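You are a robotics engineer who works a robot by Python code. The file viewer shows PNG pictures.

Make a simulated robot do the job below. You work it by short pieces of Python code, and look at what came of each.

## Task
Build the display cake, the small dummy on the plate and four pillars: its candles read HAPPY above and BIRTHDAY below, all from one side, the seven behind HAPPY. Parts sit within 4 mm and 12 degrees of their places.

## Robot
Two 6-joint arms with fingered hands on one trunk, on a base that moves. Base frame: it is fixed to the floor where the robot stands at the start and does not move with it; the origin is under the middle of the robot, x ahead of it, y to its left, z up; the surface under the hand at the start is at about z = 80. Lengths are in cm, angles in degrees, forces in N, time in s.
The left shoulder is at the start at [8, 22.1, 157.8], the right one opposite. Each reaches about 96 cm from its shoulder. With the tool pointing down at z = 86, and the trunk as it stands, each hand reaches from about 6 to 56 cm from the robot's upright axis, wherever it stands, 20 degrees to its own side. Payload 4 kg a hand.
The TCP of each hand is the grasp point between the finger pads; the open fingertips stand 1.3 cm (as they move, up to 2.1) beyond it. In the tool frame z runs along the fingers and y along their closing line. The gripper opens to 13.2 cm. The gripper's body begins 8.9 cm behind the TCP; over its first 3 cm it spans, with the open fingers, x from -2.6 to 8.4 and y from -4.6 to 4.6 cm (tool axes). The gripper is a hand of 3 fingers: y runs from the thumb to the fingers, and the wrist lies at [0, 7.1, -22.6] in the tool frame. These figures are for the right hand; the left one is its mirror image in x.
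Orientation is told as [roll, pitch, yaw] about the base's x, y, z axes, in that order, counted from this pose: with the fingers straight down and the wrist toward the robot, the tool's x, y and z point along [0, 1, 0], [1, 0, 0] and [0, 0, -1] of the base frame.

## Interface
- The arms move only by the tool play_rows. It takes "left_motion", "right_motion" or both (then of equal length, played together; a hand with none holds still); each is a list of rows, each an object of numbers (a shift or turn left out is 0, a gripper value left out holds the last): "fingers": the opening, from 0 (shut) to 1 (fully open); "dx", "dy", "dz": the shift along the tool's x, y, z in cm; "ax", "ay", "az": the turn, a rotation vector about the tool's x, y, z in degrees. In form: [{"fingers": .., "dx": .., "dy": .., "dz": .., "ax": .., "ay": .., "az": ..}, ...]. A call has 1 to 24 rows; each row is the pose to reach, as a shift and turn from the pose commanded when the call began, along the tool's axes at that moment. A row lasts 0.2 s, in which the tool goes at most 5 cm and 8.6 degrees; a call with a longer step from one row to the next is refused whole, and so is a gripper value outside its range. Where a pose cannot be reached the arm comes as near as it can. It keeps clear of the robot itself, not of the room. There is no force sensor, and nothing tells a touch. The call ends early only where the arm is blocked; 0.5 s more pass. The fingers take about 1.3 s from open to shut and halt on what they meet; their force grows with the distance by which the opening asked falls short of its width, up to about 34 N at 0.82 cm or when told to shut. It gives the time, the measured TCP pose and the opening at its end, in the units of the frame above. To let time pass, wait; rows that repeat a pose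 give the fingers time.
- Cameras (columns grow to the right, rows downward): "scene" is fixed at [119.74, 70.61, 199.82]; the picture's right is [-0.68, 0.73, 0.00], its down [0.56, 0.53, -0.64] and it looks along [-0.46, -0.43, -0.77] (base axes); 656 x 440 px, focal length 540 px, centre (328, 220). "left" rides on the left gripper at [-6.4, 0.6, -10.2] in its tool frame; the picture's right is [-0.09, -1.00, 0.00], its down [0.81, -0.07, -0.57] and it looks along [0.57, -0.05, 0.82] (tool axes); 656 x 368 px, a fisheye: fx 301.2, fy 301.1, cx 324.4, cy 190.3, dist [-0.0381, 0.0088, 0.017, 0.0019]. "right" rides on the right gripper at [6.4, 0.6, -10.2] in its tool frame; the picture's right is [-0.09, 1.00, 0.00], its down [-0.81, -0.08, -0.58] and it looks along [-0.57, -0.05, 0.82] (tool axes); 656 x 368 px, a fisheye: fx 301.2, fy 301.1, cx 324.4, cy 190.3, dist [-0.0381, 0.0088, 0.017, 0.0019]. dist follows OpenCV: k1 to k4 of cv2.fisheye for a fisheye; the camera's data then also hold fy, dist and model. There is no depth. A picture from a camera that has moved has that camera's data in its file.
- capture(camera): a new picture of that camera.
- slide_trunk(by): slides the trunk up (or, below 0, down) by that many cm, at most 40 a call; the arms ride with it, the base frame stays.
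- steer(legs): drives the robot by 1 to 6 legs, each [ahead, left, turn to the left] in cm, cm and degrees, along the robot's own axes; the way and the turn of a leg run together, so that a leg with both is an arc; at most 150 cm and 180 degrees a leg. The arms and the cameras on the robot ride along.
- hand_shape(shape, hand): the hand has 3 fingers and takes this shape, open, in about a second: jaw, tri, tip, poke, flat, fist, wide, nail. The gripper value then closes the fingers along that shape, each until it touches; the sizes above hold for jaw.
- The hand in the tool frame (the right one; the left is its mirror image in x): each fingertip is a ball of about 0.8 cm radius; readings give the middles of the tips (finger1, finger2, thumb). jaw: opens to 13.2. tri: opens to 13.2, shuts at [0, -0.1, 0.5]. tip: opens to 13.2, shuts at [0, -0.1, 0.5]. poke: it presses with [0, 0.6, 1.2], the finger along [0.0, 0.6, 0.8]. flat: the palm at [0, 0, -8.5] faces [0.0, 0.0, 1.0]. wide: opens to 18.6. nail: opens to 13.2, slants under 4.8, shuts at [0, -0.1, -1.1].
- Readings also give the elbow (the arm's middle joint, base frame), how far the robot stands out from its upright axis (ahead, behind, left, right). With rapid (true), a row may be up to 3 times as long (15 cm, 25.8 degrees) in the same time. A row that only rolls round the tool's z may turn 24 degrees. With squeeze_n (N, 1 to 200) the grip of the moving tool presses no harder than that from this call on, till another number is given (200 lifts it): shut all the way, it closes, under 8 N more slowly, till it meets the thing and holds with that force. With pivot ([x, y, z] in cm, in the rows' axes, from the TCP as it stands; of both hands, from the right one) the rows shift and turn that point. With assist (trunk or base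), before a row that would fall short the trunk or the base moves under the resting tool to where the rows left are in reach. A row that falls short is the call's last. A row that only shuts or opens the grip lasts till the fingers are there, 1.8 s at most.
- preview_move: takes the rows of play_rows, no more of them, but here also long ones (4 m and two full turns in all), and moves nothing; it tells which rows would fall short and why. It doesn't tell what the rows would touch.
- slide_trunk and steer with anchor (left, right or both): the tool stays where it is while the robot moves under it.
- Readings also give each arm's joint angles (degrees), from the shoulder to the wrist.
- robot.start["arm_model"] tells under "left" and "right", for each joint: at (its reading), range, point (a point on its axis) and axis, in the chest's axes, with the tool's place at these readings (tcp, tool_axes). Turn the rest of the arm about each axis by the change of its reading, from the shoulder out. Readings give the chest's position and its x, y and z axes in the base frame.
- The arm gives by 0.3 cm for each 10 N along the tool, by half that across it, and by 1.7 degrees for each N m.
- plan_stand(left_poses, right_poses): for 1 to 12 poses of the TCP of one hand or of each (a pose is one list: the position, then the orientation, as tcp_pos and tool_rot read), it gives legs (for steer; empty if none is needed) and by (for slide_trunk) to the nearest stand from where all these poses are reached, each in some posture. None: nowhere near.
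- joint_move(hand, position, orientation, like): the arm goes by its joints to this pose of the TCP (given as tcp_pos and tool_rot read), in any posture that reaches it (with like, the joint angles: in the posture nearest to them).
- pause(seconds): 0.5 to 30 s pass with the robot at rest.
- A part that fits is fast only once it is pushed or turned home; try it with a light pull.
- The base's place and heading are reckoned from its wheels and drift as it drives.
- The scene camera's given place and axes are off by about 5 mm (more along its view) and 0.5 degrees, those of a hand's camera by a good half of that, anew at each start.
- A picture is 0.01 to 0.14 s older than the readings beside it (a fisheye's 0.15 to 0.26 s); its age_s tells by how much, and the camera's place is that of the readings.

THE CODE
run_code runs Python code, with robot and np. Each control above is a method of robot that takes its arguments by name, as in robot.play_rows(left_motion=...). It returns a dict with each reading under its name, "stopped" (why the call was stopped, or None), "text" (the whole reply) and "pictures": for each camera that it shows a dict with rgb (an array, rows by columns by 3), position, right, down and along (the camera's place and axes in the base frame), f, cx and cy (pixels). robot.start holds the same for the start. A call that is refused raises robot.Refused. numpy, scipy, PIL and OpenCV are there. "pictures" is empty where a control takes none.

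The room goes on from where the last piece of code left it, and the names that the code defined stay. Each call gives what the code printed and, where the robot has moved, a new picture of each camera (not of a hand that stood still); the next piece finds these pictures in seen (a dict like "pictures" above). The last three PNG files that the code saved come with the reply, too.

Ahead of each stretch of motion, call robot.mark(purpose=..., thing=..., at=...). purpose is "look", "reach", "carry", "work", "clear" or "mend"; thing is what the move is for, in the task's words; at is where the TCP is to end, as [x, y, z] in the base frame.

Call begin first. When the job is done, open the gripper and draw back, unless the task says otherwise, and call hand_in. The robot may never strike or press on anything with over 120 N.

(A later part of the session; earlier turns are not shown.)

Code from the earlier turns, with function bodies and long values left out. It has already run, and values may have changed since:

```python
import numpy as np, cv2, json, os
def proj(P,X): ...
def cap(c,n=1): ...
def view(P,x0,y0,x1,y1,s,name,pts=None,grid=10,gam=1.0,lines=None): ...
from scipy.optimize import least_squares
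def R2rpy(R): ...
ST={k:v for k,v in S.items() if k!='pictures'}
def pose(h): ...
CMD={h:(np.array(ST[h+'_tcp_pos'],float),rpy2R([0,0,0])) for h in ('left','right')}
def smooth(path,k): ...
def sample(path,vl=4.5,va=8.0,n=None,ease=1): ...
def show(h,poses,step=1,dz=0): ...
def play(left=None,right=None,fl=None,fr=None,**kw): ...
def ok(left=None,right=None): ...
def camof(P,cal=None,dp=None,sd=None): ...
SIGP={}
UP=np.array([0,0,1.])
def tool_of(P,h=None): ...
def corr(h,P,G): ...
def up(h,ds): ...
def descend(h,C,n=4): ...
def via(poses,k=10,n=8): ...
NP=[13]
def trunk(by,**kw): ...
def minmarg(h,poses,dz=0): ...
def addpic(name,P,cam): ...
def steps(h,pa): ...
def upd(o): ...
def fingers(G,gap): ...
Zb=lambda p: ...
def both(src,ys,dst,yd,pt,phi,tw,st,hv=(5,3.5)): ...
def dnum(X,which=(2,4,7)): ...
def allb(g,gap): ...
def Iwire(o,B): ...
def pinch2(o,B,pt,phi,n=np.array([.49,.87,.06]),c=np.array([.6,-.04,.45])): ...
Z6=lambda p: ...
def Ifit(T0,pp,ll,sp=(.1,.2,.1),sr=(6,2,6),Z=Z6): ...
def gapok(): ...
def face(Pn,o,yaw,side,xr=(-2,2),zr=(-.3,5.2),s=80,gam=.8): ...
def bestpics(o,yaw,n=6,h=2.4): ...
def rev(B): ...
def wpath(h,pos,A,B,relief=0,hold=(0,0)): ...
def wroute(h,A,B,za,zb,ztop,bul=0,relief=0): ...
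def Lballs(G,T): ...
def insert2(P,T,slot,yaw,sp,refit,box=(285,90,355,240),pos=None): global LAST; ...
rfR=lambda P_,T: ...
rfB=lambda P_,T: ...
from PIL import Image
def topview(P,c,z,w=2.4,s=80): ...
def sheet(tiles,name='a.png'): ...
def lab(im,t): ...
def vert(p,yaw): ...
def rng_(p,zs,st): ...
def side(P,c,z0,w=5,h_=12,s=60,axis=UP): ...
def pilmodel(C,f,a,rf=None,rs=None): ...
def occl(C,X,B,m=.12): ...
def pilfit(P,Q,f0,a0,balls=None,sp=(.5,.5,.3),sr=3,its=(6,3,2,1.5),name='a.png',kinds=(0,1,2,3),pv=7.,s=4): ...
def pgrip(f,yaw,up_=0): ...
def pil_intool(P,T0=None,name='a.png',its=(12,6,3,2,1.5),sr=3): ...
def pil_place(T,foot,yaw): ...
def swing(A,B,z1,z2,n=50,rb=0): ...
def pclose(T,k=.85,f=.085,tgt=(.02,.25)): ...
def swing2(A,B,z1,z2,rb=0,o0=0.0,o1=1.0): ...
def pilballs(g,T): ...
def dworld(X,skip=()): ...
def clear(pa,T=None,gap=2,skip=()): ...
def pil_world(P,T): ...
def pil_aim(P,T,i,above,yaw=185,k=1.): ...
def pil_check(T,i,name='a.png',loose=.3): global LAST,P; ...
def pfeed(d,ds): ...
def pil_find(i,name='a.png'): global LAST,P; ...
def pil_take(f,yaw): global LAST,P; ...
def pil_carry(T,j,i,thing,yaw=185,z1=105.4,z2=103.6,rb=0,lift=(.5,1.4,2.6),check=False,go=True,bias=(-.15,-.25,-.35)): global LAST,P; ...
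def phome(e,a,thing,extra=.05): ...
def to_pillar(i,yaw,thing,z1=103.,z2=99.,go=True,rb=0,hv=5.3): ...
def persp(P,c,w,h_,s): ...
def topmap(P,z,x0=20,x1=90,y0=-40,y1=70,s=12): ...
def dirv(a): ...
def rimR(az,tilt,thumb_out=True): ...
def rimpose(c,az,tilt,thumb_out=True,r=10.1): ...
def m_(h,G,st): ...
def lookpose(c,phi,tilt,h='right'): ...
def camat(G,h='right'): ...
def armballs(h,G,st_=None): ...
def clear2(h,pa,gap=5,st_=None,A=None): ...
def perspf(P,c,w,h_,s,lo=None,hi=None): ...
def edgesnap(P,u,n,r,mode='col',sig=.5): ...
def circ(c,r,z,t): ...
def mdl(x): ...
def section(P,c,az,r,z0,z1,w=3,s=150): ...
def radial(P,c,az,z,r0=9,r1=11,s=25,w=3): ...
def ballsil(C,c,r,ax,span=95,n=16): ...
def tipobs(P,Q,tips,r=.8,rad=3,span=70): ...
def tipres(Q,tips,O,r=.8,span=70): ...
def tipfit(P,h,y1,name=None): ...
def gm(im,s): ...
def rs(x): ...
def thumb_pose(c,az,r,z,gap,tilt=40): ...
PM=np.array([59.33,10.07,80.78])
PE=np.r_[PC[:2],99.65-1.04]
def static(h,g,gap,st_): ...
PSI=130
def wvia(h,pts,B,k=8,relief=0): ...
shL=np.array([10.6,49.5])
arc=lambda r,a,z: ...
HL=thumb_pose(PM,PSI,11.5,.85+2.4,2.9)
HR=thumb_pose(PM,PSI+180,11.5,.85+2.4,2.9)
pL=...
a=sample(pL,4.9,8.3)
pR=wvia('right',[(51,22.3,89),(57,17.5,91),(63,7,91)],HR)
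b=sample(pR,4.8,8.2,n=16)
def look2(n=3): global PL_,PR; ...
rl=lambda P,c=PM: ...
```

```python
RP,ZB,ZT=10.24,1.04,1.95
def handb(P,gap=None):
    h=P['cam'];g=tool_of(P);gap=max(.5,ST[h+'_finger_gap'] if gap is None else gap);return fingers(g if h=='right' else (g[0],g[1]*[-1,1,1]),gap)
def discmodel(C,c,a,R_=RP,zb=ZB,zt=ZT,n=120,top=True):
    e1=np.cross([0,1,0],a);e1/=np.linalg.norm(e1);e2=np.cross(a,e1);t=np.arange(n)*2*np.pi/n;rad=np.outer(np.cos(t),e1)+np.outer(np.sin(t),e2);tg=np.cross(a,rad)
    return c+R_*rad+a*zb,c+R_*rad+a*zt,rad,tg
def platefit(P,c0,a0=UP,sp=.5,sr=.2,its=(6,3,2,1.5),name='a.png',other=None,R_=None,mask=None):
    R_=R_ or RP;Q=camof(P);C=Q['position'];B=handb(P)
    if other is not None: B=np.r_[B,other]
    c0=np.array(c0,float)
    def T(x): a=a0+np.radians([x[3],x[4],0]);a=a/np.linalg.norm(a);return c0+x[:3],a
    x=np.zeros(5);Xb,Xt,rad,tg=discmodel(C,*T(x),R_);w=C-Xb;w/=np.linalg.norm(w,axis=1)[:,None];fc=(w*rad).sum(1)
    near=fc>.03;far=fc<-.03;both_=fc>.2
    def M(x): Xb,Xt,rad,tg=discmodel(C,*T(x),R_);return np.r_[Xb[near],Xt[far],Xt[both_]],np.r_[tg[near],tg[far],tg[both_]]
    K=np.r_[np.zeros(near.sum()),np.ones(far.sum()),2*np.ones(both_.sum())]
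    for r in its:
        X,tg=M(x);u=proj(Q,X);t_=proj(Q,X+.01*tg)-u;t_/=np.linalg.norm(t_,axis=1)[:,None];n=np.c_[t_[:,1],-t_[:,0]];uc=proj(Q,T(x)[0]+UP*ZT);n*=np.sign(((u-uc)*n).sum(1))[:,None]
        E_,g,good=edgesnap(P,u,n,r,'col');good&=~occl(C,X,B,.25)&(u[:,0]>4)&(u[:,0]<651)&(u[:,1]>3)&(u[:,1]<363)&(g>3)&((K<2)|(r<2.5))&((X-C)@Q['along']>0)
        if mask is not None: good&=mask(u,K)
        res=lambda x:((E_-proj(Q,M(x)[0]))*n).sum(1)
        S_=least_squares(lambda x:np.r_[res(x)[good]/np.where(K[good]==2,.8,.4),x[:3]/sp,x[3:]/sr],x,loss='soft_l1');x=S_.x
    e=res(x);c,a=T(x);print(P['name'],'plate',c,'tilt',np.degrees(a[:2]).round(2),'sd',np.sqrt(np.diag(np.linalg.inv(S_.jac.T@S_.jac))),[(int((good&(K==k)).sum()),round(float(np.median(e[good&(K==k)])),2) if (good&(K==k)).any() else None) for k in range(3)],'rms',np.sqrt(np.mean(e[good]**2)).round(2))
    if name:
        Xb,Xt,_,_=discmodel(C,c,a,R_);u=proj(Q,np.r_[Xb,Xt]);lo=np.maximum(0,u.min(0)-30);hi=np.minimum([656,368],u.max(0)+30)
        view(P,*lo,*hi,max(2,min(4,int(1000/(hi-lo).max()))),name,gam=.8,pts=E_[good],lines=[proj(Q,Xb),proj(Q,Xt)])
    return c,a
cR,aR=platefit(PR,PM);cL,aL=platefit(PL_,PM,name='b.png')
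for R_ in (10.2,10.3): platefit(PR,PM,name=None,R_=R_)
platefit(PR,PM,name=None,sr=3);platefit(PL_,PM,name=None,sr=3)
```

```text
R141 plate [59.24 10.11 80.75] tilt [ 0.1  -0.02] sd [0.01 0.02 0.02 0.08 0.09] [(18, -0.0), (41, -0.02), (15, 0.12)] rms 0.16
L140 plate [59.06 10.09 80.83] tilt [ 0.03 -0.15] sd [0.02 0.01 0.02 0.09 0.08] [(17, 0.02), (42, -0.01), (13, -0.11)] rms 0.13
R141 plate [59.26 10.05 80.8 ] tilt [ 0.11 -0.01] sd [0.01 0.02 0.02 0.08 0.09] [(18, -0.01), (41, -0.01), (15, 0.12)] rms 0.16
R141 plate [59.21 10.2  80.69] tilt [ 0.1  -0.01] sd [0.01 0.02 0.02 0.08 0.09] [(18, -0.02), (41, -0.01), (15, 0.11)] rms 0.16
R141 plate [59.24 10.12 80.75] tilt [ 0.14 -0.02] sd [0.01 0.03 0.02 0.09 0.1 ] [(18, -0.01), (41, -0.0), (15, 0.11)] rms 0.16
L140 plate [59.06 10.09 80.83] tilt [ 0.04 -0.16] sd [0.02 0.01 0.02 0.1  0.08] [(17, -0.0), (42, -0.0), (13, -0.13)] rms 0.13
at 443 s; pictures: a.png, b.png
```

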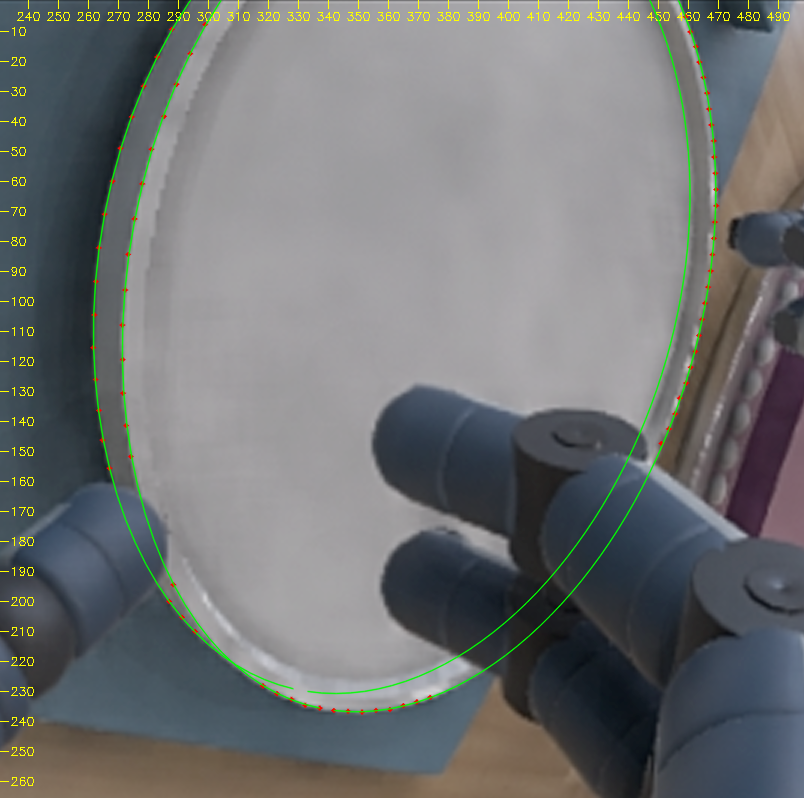

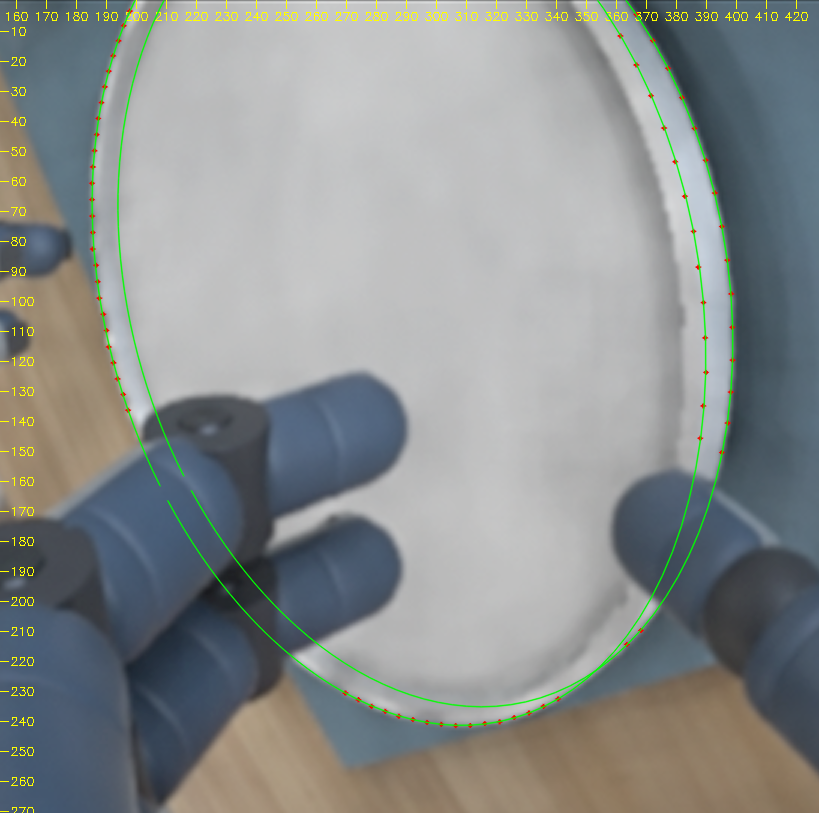

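```python
rr,pr=radial(camof(PR) and PR,cR,300,cR[2]+ZT,9.3,10.6,25,2);print(np.c_[rr,pr.mean(1)].round(2).T)
def tips_rel(P,c,tips=None):
    h=P['cam'];p,R=tool_of(P);t=np.array(ST[h+'_fingertips'] if tips is None else tips);X=p+t@R.T-c
    o=np.c_[np.linalg.norm(X[:,:2],axis=1),X[:,2],np.degrees(np.arctan2(X[:,1],X[:,0]))%360];print(h,'tips r,z,az',o.round(2).tolist());return o
tips_rel(PL_,cL);tips_rel(PR,cR)
CL=corr('left',PL_,thumb_pose(cL,PSI,11.35,1.1,1.6));CR=corr('right',PR,thumb_pose(cR,PSI+180,11.35,1.1,1.6));print(CL[0]-CMD['left'][0],CR[0]-CMD['right'][0])
fs=[.19,.16,.135,.12,.12]
play(left=descend('left',CL)[:5],right=descend('right',CR)[:5],fl=fs,fr=fs)
look2();cR,aR=platefit(PR,cR,name=None);cL,aL=platefit(PL_,cL,name=None);tips_rel(PL_,cL);tips_rel(PR,cR)
view(PR,200,80,460,260,5,'a.png',gam=.8,grid=0);view(PL_,190,80,450,260,5,'b.png',gam=.8,grid=0)
```

```text
[[  9.3    9.34   9.38   9.42   9.46   9.5    9.54   9.58   9.62   9.66   9.7    9.74   9.78   9.82   9.86   9.9    9.94   9.98  10.02  10.06  10.1   10.14
   10.18  10.22  10.26  10.3   10.34  10.38  10.42  10.46  10.5   10.54  10.58]
 [140.76 140.32 139.27 136.86 134.8  133.22 132.52 132.61 132.44 132.21 132.01 131.96 131.53 130.54 132.06 137.47 140.88 140.69 139.78 139.64 139.94 141.81
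  142.17 131.59 104.48  82.76  76.06  77.1   77.57  77.07  76.38  75.85  75.72]]
left tips r,z,az [[7.27, 6.25, 140.36], [7.17, 6.29, 120.74], [10.76, 3.37, 131.03]]
right tips r,z,az [[8.03, 6.08, 302.47], [8.08, 6.21, 319.89], [11.67, 3.28, 310.91]]
[-0.71  0.99 -2.79] [ 0.05 -0.35 -2.66]
left t 445.4 at [52.35 18.32 83.11] [0.5, -39.9, -50.2] err [ 0.14 -0.38  0.11] [ 0.2  -0.15  0.26] gap 1.55 q [ -34.    7.   94.   -0. -100.  -16.] chest [3.04, 27.12, 139.28]
right t 445.4 at [65.75  2.43 83.32] [0.3, -40.0, 129.7] err [-0.04  0.35  0.18] [-0.1  -0.06 -0.14] gap 1.66 q [   8.   44.   36.   -0.  -80. -139.] chest [3.04, 27.12, 139.28]
R143 plate [59.28 10.06 80.7 ] tilt [ 0.03 -0.06] sd [0.01 0.02 0.02 0.07 0.08] [(21, 0.0), (36, 0.01), (20, -0.01)] rms 0.29
L142 plate [59.12  9.99 80.79] tilt [ 0.01 -0.1 ] sd [0.03 0.01 0.02 0.08 0.07] [(25, 0.02), (34, -0.02), (17, -0.22)] rms 0.21
left tips r,z,az [[9.17, 2.9, 137.5], [9.18, 2.83, 122.47], [11.66, 0.87, 129.81]]
right tips r,z,az [[8.74, 3.17, 302.61], [8.79, 3.13, 318.74], [11.32, 1.1, 310.69]]
at 446 s; pictures: scene, right, left, a.png, b.png
```

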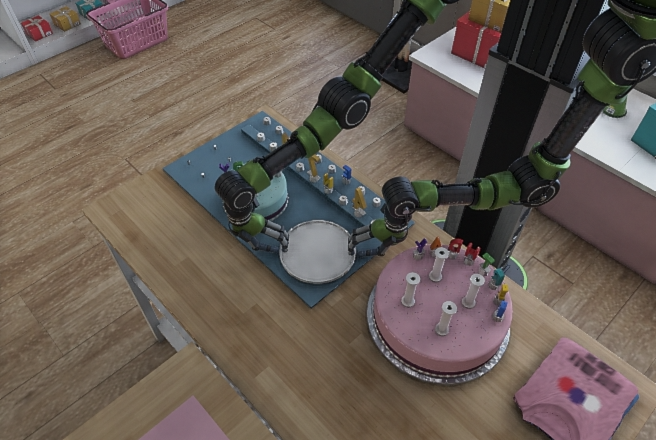

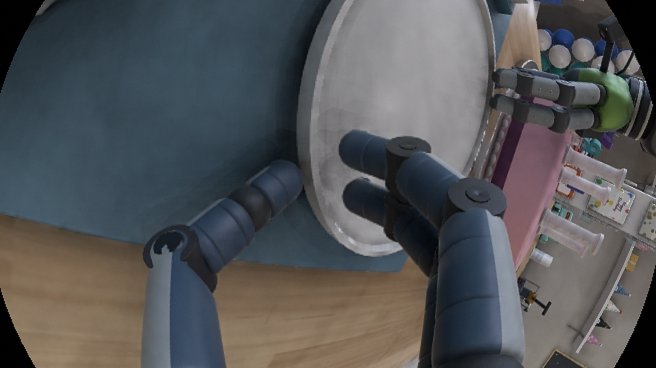

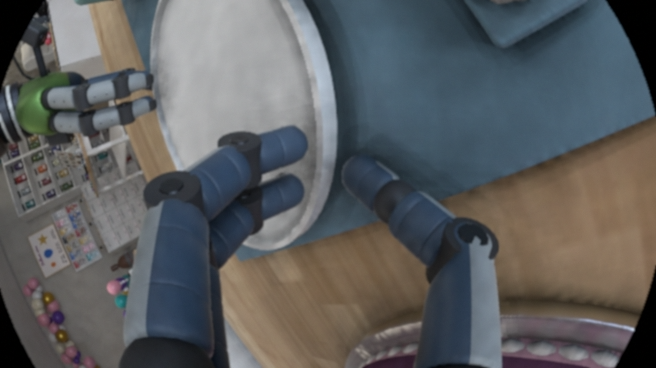

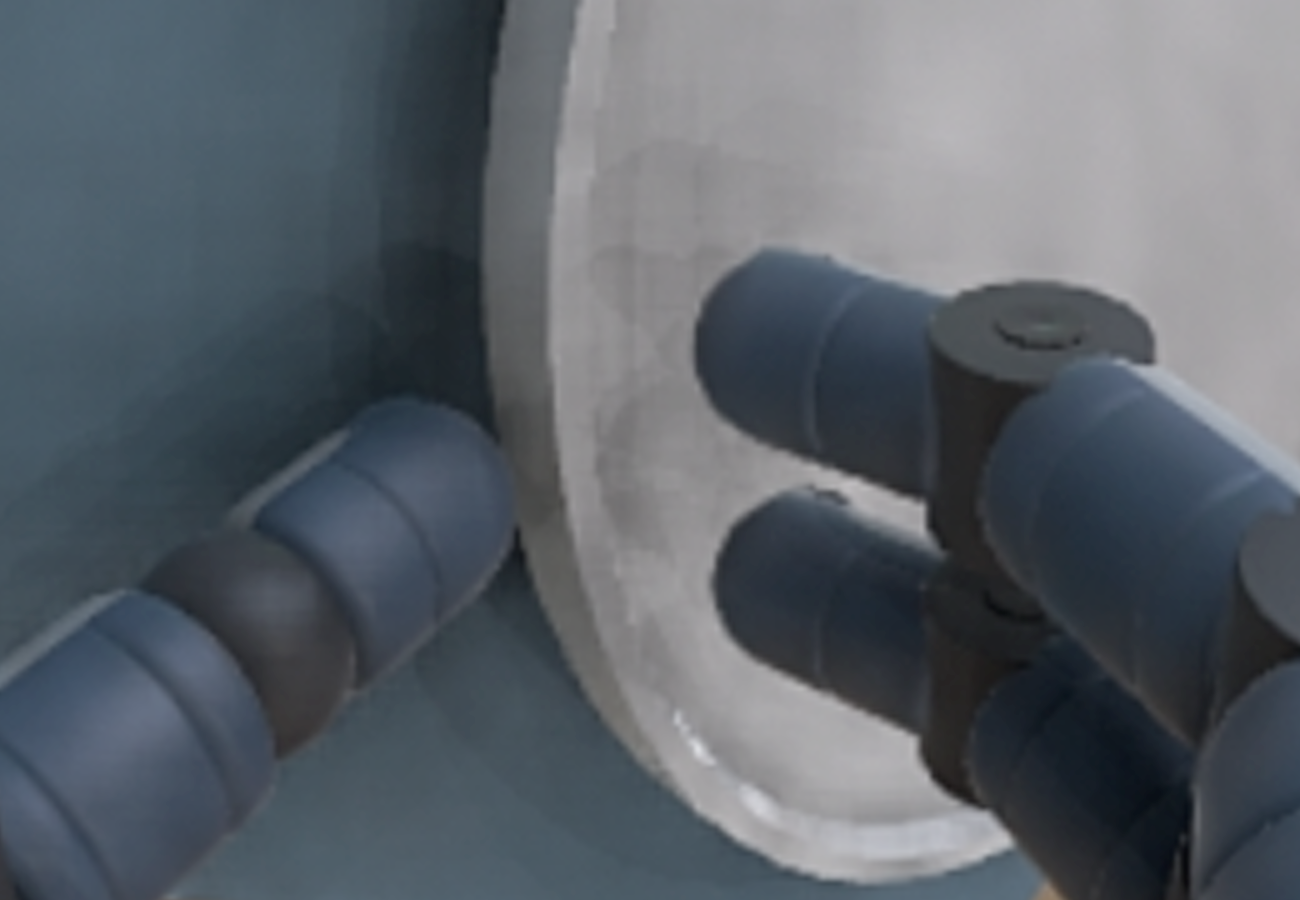

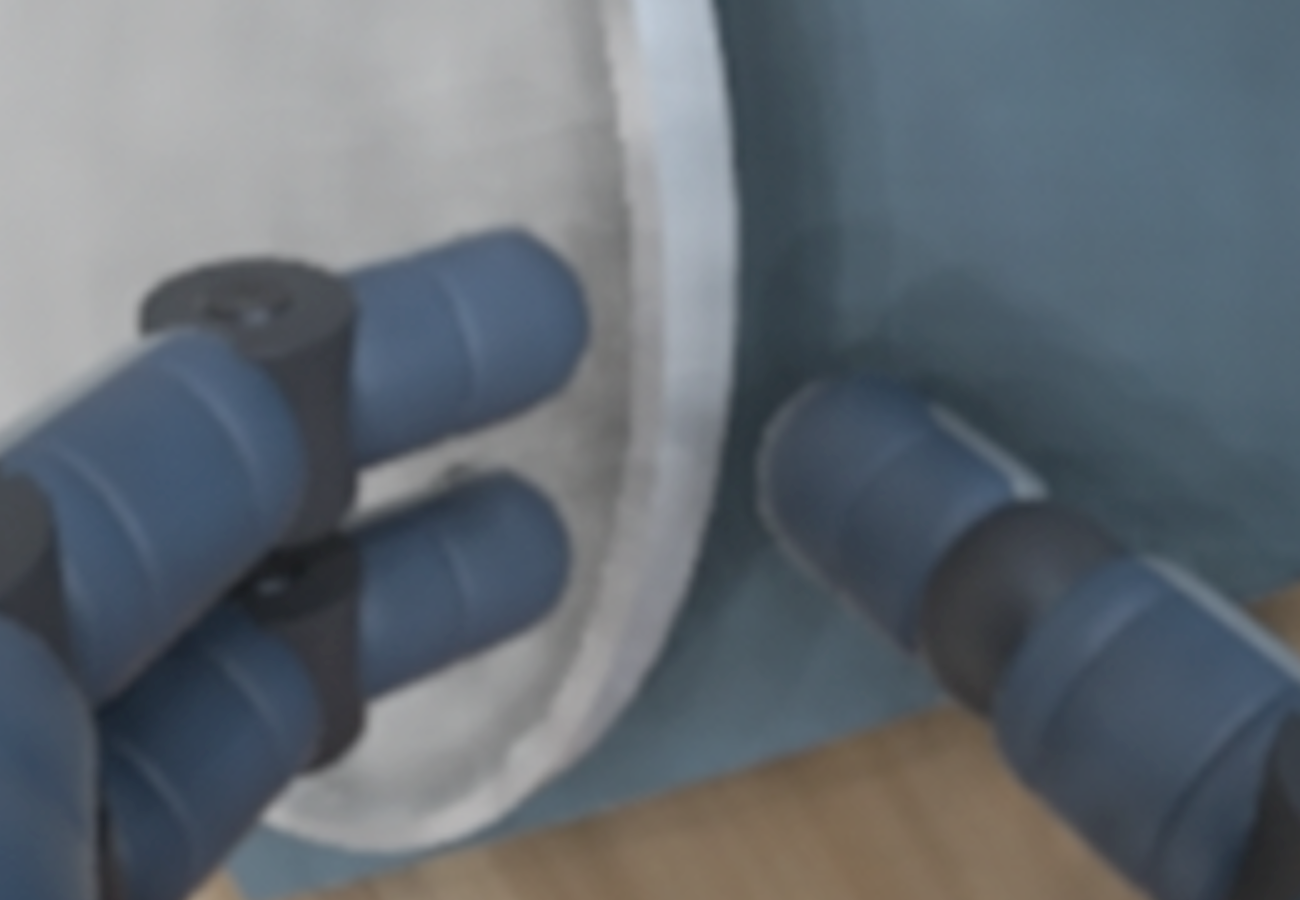

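```python
GLp=thumb_pose(cL,PSI,10.96,.8,.8);GRp=thumb_pose(cR,PSI+180,10.96,.8,.8)
CL=corr('left',PL_,GLp);CR=corr('right',PR,GRp);dL=CL[0]-CMD['left'][0];dR=CR[0]-CMD['right'][0];print(dL,dR)
dL[:2]*=.8;dR[:2]*=.6
def part(h,d,ts): p,R=CMD[h];return [(p+d*t,R) for t in ts]
ts=(.4,.8,1,1,1);fs=[.093,.066,.066,.066,.066]
play(left=part('left',dL,ts[:4]),right=part('right',dR,ts[:4]),fl=fs[:4],fr=fs[:4],squeeze_n=12)
look2();cR,aR=platefit(PR,cR,name=None);cL,aL=platefit(PL_,cL,name=None);tips_rel(PL_,cL);tips_rel(PR,cR)
view(PR,200,80,460,260,4,'a.png',gam=.8,grid=0);view(PL_,190,80,450,260,4,'b.png',gam=.8,grid=0)
```

```text
[ 0.22 -0.28 -0.4 ] [-0.06 -0.11 -0.57]
left t 447.3 at [52.57 18.19 82.78] [0.5, -39.9, -50.2] err [ 0.18 -0.29  0.18] [ 0.2  -0.15  0.26] gap 0.92 q [ -33.    7.   93.   -0. -100.  -16.] chest [3.08, 27.07, 139.41]
right t 447.3 at [65.75  2.43 82.86] [0.2, -39.9, 129.9] err [0.   0.42 0.3 ] [-0.12 -0.18 -0.01] gap 0.7 q [   8.   44.   35.   -0.  -79. -139.] chest [3.08, 27.07, 139.41]
R145 plate [59.27 10.23 80.81] tilt [-0.15  0.58] sd [0.01 0.03 0.02 0.08 0.08] [(22, -0.01), (36, 0.06), (15, 0.04)] rms 0.39
L144 plate [59.12 10.03 80.84] tilt [-0.23  0.51] sd [0.03 0.01 0.02 0.08 0.08] [(20, 0.01), (31, 0.0), (17, -0.1)] rms 0.2
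left tips r,z,az [[9.26, 2.32, 136.21], [9.4, 2.3, 121.62], [10.89, 1.1, 128.97]]
right tips r,z,az [[9.1, 2.27, 301.8], [9.0, 2.23, 316.58], [11.08, 0.88, 309.43]]
at 448 s; pictures: scene, right, left, a.png, b.png
```

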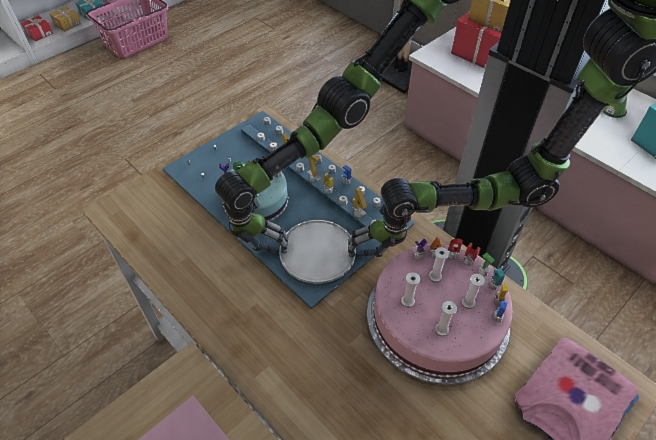

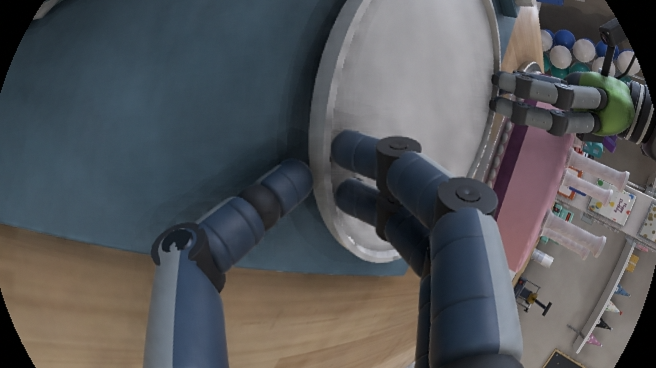

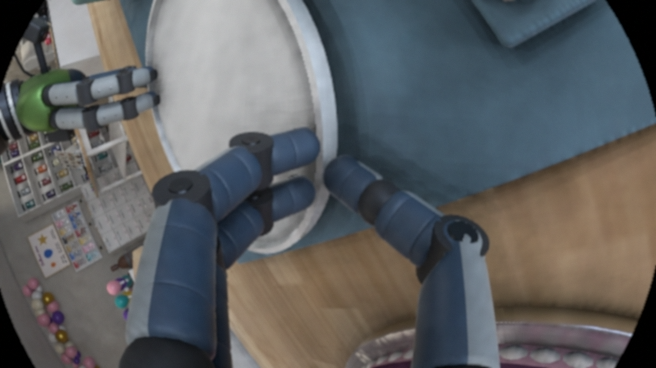

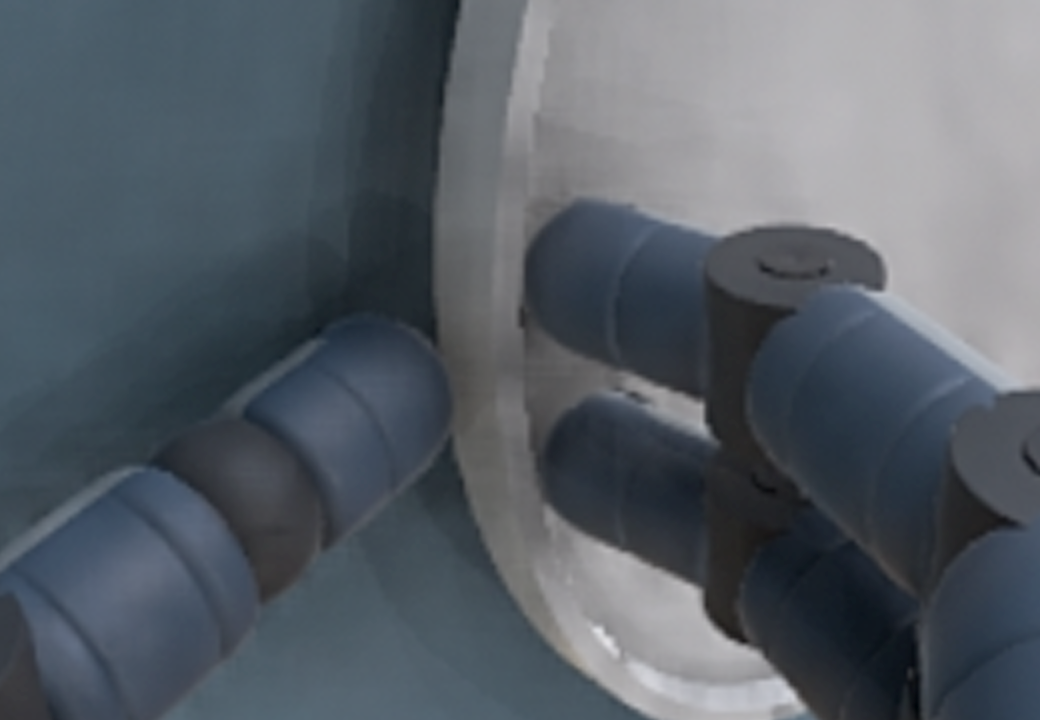

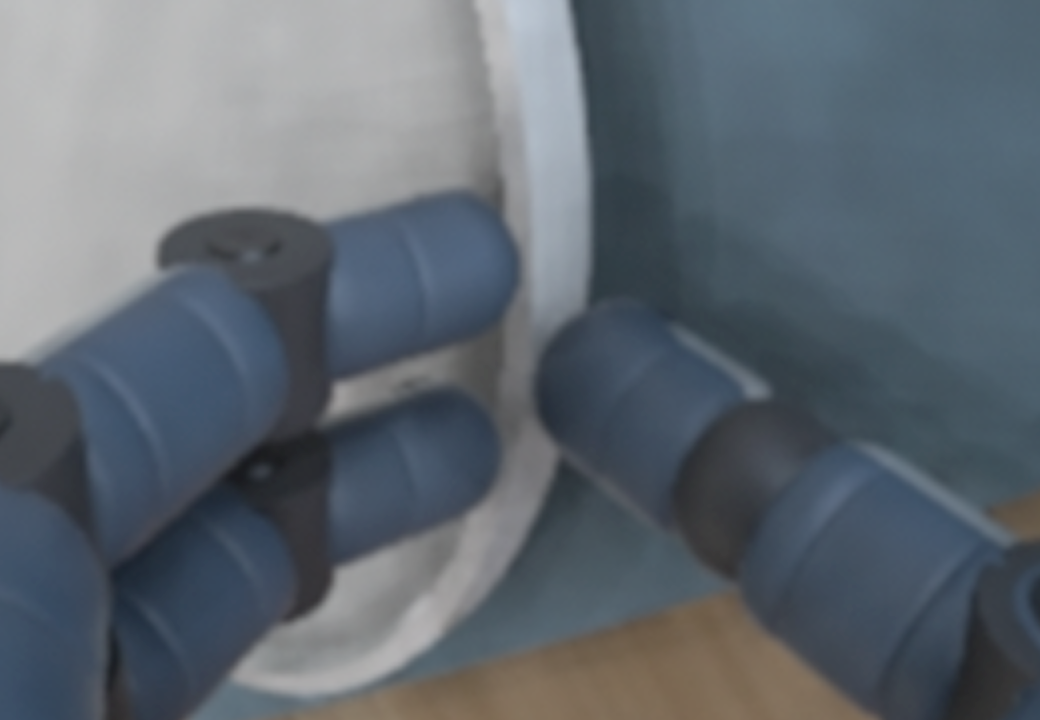

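```python
for h in ('left','right'): print(h,ST[h+'_fingertips'],ST[h+'_finger_gap'],pose(h)[0],pose(h)[0]-CMD[h][0])
def tips_plate(P,c,a,gap=None,yo=0):
    h=P['cam'];p,R=tool_of(P);s=1 if h=='right' else -1
    t=np.array(ST[h+'_fingertips']) if gap is None else np.array([[1.2*s,gap/2+.75+yo,.5],[-1.2*s,gap/2+.75+yo,.5],[0,-gap/2-.85+yo,.38]])
    X=p+t@R.T-c;z=X@a;r=np.linalg.norm(X-np.outer(z,a),axis=1);print(h,'r',r.round(2),'z',z.round(2),'az',(np.degrees(np.arctan2(X[:,1],X[:,0]))%360).round(1));return r,z
cR,aR=platefit(PR,cR,name='a.png',sr=2);cL,aL=platefit(PL_,cL,name='b.png',sr=2)
tips_plate(PL_,cL,aL);tips_plate(PL_,cL,aL,.3);tips_plate(PR,cR,aR);tips_plate(PR,cR,aR,.8)
```

```text
left [[-1.13, 1.18, 0.39], [1.24, 1.09, 0.36], [0.06, -0.9, 0.25]] 0.88 [52.57 18.19 82.76] [ 0.18 -0.29  0.16]
right [[1.2, 1.19, 0.54], [-1.13, 1.22, 0.61], [0.01, -1.29, 0.28]] 0.97 [65.71  2.46 82.83] [-0.04  0.45  0.27]
R145 plate [59.26 10.22 80.82] tilt [-0.18  0.61] sd [0.01 0.03 0.02 0.08 0.08] [(22, 0.01), (36, 0.08), (15, -0.01)] rms 0.36
L144 plate [59.15 10.03 80.83] tilt [-0.27  0.58] sd [0.03 0.01 0.02 0.08 0.08] [(20, 0.01), (31, -0.01), (17, -0.13)] rms 0.15
left r [ 9.25  9.38 10.89] z [2.43 2.42 1.23] az [136.3 121.7 129.1]
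left r [ 9.4   9.43 10.89] z [2.16 2.19 1.06] az [136.6 122.  129.4]
right r [ 9.11  9.01 11.07] z [2.17 2.14 0.76] az [301.9 316.7 309.5]
right r [ 9.17  9.14 10.98] z [2.17 2.17 0.71] az [301.9 317.  309.5]
at 448 s; pictures: a.png, b.png
```

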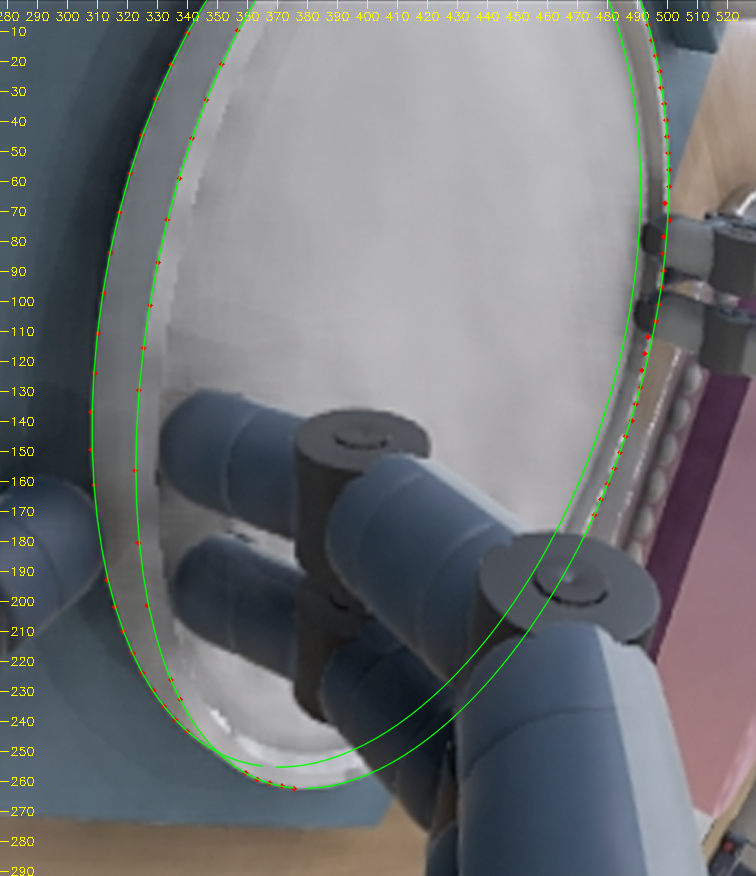

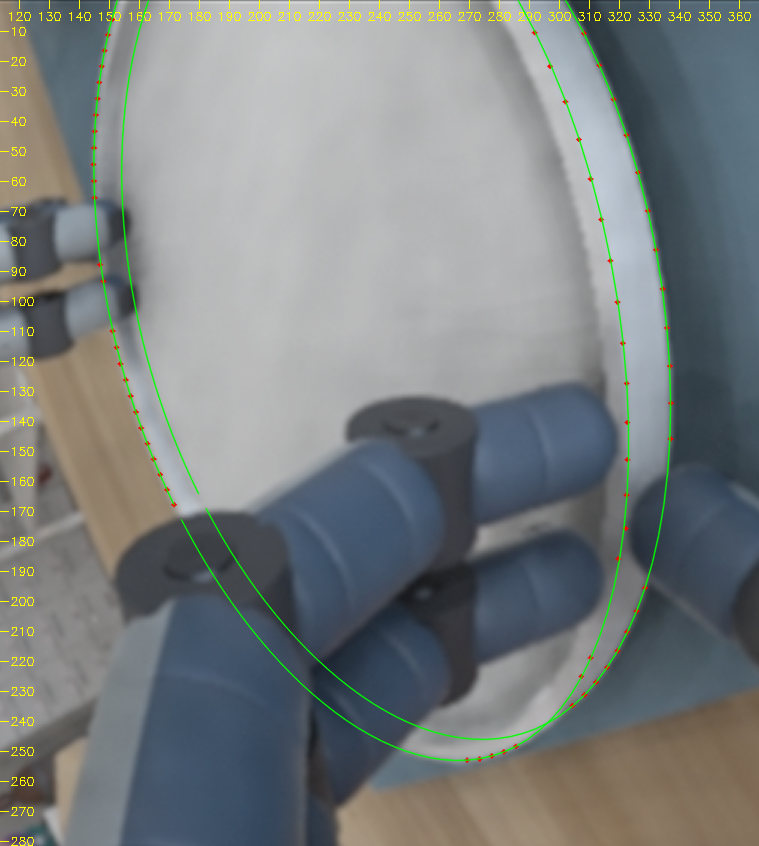

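```python
def plook(nm=('a.png','b.png'),show_=True):
    global cR,aR,cL,aL
    look2();cR,aR=platefit(PR,cR,aR,name=None,sr=2);cL,aL=platefit(PL_,cL,aL,name=None,sr=2)
    tips_plate(PL_,cL,aL);tips_plate(PR,cR,aR);print('tips',ST['left_fingertips'],ST['right_fingertips'],ST['left_finger_gap'],ST['right_finger_gap'])
    if show_: Image.fromarray(np.hstack([view(PL_,250,100,390,240,5,None,gam=.8),view(PR,260,100,400,240,5,None,gam=.8)])).save('a.png')
play(right=up('right',[0]),fr=[0],squeeze_n=12)
plook()
```

```text
right t 448.6 at [65.62  2.3  82.76] [0.3, -40.0, 129.7] err [-0.13  0.29  0.2 ] [-0.1  -0.06 -0.14] gap 0.93 q [   8.   44.   35.   -0.  -79. -139.] chest [3.16, 27.1, 139.35]
R147 plate [59.22 10.02 80.77] tilt [0.01 0.44] sd [0.01 0.03 0.02 0.09 0.1 ] [(20, -0.06), (35, 0.08), (17, 0.23)] rms 0.44
L146 plate [59.09 10.03 80.69] tilt [ 0.03 -0.12] sd [0.03 0.01 0.02 0.08 0.08] [(20, -0.0), (34, 0.01), (14, -0.13)] rms 0.32
left r [ 9.12  9.17 10.99] z [2.2  2.26 0.9 ] az [136.7 122.  129.4]
right r [ 9.22  9.3  10.95] z [2.15 2.09 0.86] az [302.6 317.2 309.7]
tips [[-1.17, 1.19, 0.55], [1.17, 1.21, 0.5], [0.0, -1.13, 0.31]] [[1.17, 1.01, 0.47], [-1.18, 0.9, 0.46], [0.04, -1.21, 0.29]] 0.87 0.72
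at 449 s; pictures: scene, a.png
```

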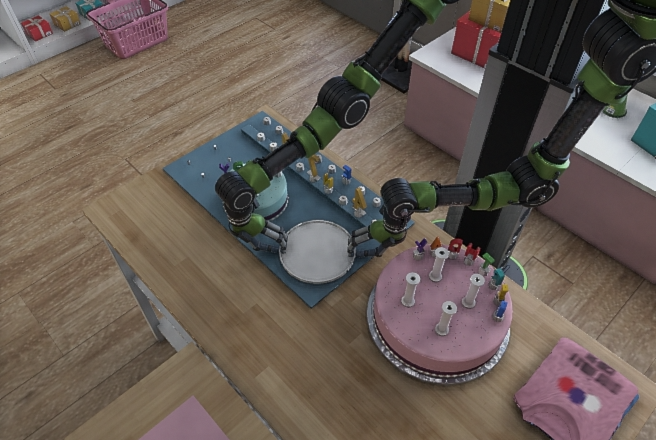

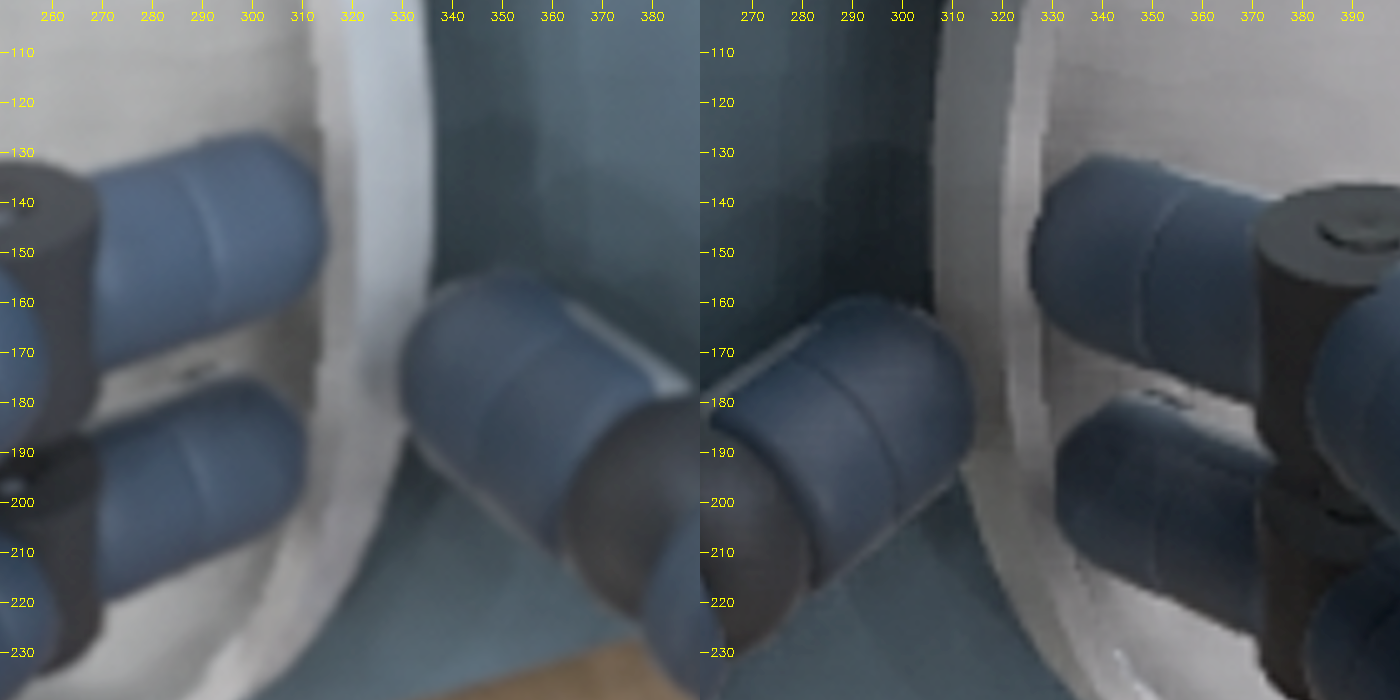

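```python
def plook(show_=True,sr=2):
    global cR,aR,cL,aL
    look2();cR,aR=platefit(PR,cR,aR,name=None,sr=sr,other=handb(PL_)+[0,0,0,.3]);cL,aL=platefit(PL_,cL,aL,name=None,sr=sr,other=handb(PR)+[0,0,0,.3])
    tips_plate(PL_,cL,aL);tips_plate(PR,cR,aR);print('tips',ST['left_fingertips'],ST['right_fingertips'],ST['left_finger_gap'],ST['right_finger_gap'])
    if show_: Image.fromarray(np.hstack([view(PL_,250,100,390,240,5,None,gam=.8),view(PR,260,100,400,240,5,None,gam=.8)])).save('a.png')
play(left=up('left',[0]),fl=[0],squeeze_n=12)
plook(False)
def gripline(): d=pose('left')[0]-pose('right')[0];return np.degrees(np.arctan2(d[1],d[0])),np.linalg.norm(d[:2]),d[2]
GL0=gripline();print('grip line',GL0,R2rpy(pose('left')[1]),R2rpy(pose('right')[1]))
robot.mark(purpose='carry',thing='plate',at=[float(x) for x in thumb_pose(PE,PSI+180-19.8,11,.8,.7)[0]])
trunk(1.5);cR=cR+UP*1.5;cL=cL+UP*1.5
plook();print('grip line',gripline())
```

```text
left t 449.7 at [52.54 18.16 82.71] [0.5, -39.9, -50.2] err [ 0.15 -0.32  0.11] [ 0.2  -0.15  0.26] gap 0.82 q [-34.   7.  93.  -0. -99. -16.] chest [3.15, 27.1, 139.35]
R149 plate [59.21 10.   80.77] tilt [0.11 0.6 ] sd [0.01 0.03 0.02 0.09 0.09] [(20, -0.05), (26, 0.06), (17, 0.25)] rms 0.35
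L148 plate [59.08 10.02 80.7 ] tilt [-0.   -0.18] sd [0.03 0.01 0.02 0.08 0.08] [(21, 0.01), (26, 0.01), (14, -0.12)] rms 0.13
left r [ 9.32  9.28 10.83] z [2.2  2.27 1.01] az [137.  121.9 129.3]
right r [ 9.2   9.29 10.94] z [2.14 2.09 0.85] az [302.7 317.3 309.8]
tips [[-1.25, 1.04, 0.41], [1.19, 1.13, 0.41], [0.01, -0.93, 0.31]] [[1.17, 1.01, 0.47], [-1.18, 0.9, 0.46], [0.04, -1.21, 0.29]] 0.83 0.72
grip line (np.float64(129.49523090610222), np.float64(20.565585330838505), np.float64(-0.0800000000000125)) [  0.5 -39.9 -50.2] [  0.4 -39.9 129.8]
left [52.59 18.15 84.09] err [ 0.2  -0.33 -0.01] [-33.   7.  93.  -0. -99. -16.]
right [65.67  2.23 84.28] err [-0.08  0.22  0.22] [   8.   44.   36.   -0.  -79. -139.]
chest [3.18, 27.11, 140.84]
R151 plate [59.29 10.19 82.09] tilt [-0.05  0.06] sd [0.01 0.03 0.02 0.09 0.09] [(21, 0.11), (26, -0.05), (16, -0.09)] rms 0.31
L150 plate [59.03 10.03 82.22] tilt [0.24 0.32] sd [0.03 0.01 0.02 0.08 0.08] [(21, 0.03), (26, -0.0), (17, -0.21)] rms 0.18
left r [ 9.29  9.43 10.82] z [2.17 2.21 1.06] az [136.4 121.6 129. ]
right r [ 9.37  9.4  10.96] z [2.39 2.36 1.07] az [301.3 315.5 308.7]
tips [[-1.2, 1.01, 0.46], [1.21, 0.94, 0.39], [0.01, -0.93, 0.31]] [[1.17, 1.01, 0.47], [-1.15, 0.93, 0.43], [0.0, -1.13, 0.39]] 0.83 0.59
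grip line (np.float64(129.36766370042199), np.float64(20.605576915000466), np.float64(-0.15000000000000568))
at 452 s; pictures: scene, right, left, a.png
```

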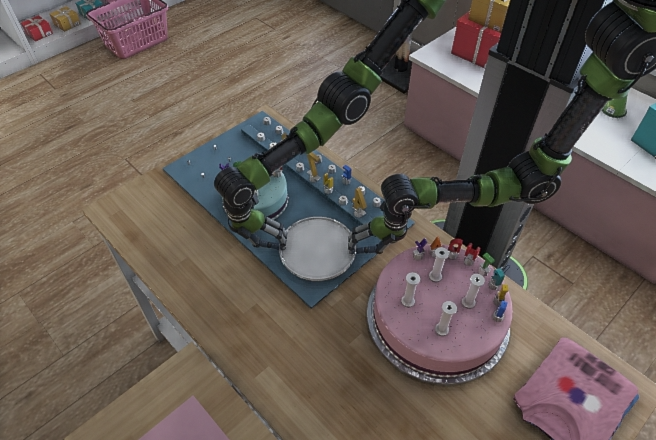

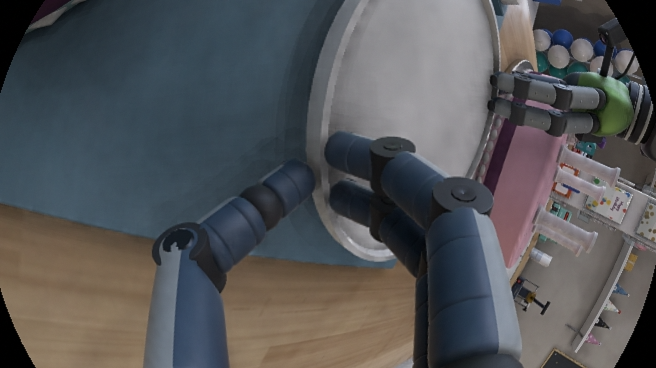

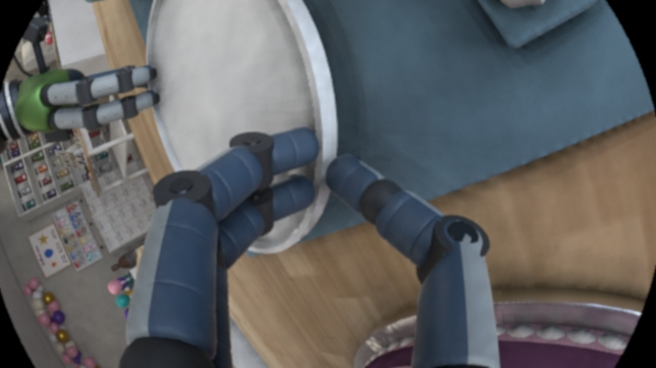

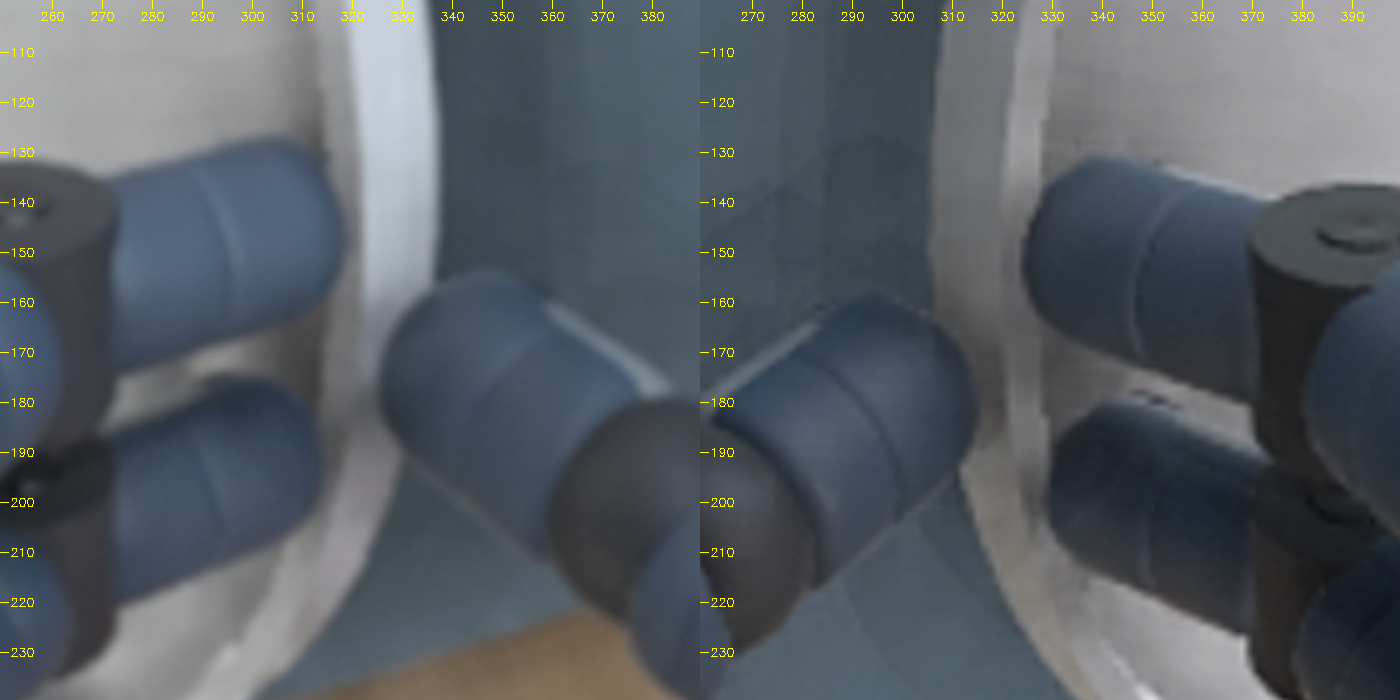

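```python
P0L,P0R=PL_,PR
play(left=part('left',-dirv(PSI)*.3,(.5,1)),right=part('right',dirv(PSI)*.3,(.5,1)))
plook(False);P1L,P1R=PL_,PR;print(gripline())
upd(robot.pause(seconds=1.5));plook(False);print(gripline())
Image.fromarray(np.vstack([np.hstack([view(p,280,110,370,220,5,None,gam=.8) for p in r]) for r in ((P0L,P1L,PL_),(P0R,P1R,PR))])).save('a.png')
platefit(PR,cR,aR,name='b.png',sr=2,other=handb(PL_)+[0,0,0,.3])
```

```text
left t 452.7 at [52.74 17.95 84.05] [0.5, -39.8, -50.2] err [ 0.16 -0.3  -0.05] [ 0.27 -0.09  0.26] gap 0.71 q [ -34.    7.   92.   -0. -100.  -16.] chest [3.17, 27.11, 140.84]
right t 452.7 at [65.63  2.34 84.3 ] [0.3, -39.8, 129.8] err [0.07 0.1  0.24] [-0.25 -0.19 -0.04] gap 0.58 q [   8.   43.   37.   -0.  -80. -139.] chest [3.17, 27.11, 140.84]
R153 plate [59.29 10.16 82.  ] tilt [0.17 0.73] sd [0.01 0.03 0.02 0.09 0.09] [(21, 0.02), (26, -0.0), (15, -0.14)] rms 0.22
L152 plate [59.1   9.9  82.12] tilt [0.42 1.08] sd [0.03 0.01 0.02 0.08 0.08] [(19, 0.02), (26, 0.0), (15, -0.22)] rms 0.14
left r [ 9.15  9.32 10.89] z [2.28 2.27 1.13] az [136.3 121.7 128.9]
right r [ 9.38  9.43 10.93] z [2.33 2.28 1.07] az [301.1 316.5 308.9]
tips [[-1.2, 1.01, 0.46], [1.15, 0.87, 0.43], [0.02, -1.13, 0.24]] [[1.23, 0.88, 0.5], [-1.28, 0.75, 0.48], [-0.01, -1.21, 0.4]] 0.75 0.49
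(np.float64(129.4647446305378), np.float64(20.23274573556441), np.float64(-0.22000000000001307))
R155 plate [59.3  10.19 81.97] tilt [-0.42  0.27] sd [0.01 0.03 0.02 0.09 0.1 ] [(21, 0.06), (23, 0.02), (16, -0.33)] rms 0.28
L154 plate [59.11  9.91 82.09] tilt [-0.16  0.69] sd [0.03 0.01 0.02 0.08 0.08] [(19, 0.02), (26, 0.0), (16, -0.23)] rms 0.15
left r [ 9.28  9.3  10.8 ] z [2.3  2.3  1.08] az [136.2 121.3 129.1]
right r [ 9.39  9.44 10.93] z [2.39 2.3  1.1 ] az [301.  316.4 308.8]
tips [[-1.18, 0.89, 0.4], [1.24, 0.9, 0.45], [-0.01, -1.11, 0.37]] [[1.23, 0.88, 0.5], [-1.28, 0.75, 0.48], [-0.01, -1.21, 0.4]] 0.72 0.5
(np.float64(129.48275073160139), np.float64(20.22502657600231), np.float64(-0.23000000000000398))
R155 plate [59.3  10.18 81.97] tilt [-0.43  0.28] sd [0.01 0.03 0.02 0.09 0.1 ] [(21, 0.05), (23, -0.01), (16, -0.31)] rms 0.27
at 455 s; pictures: scene, a.png, b.png
```

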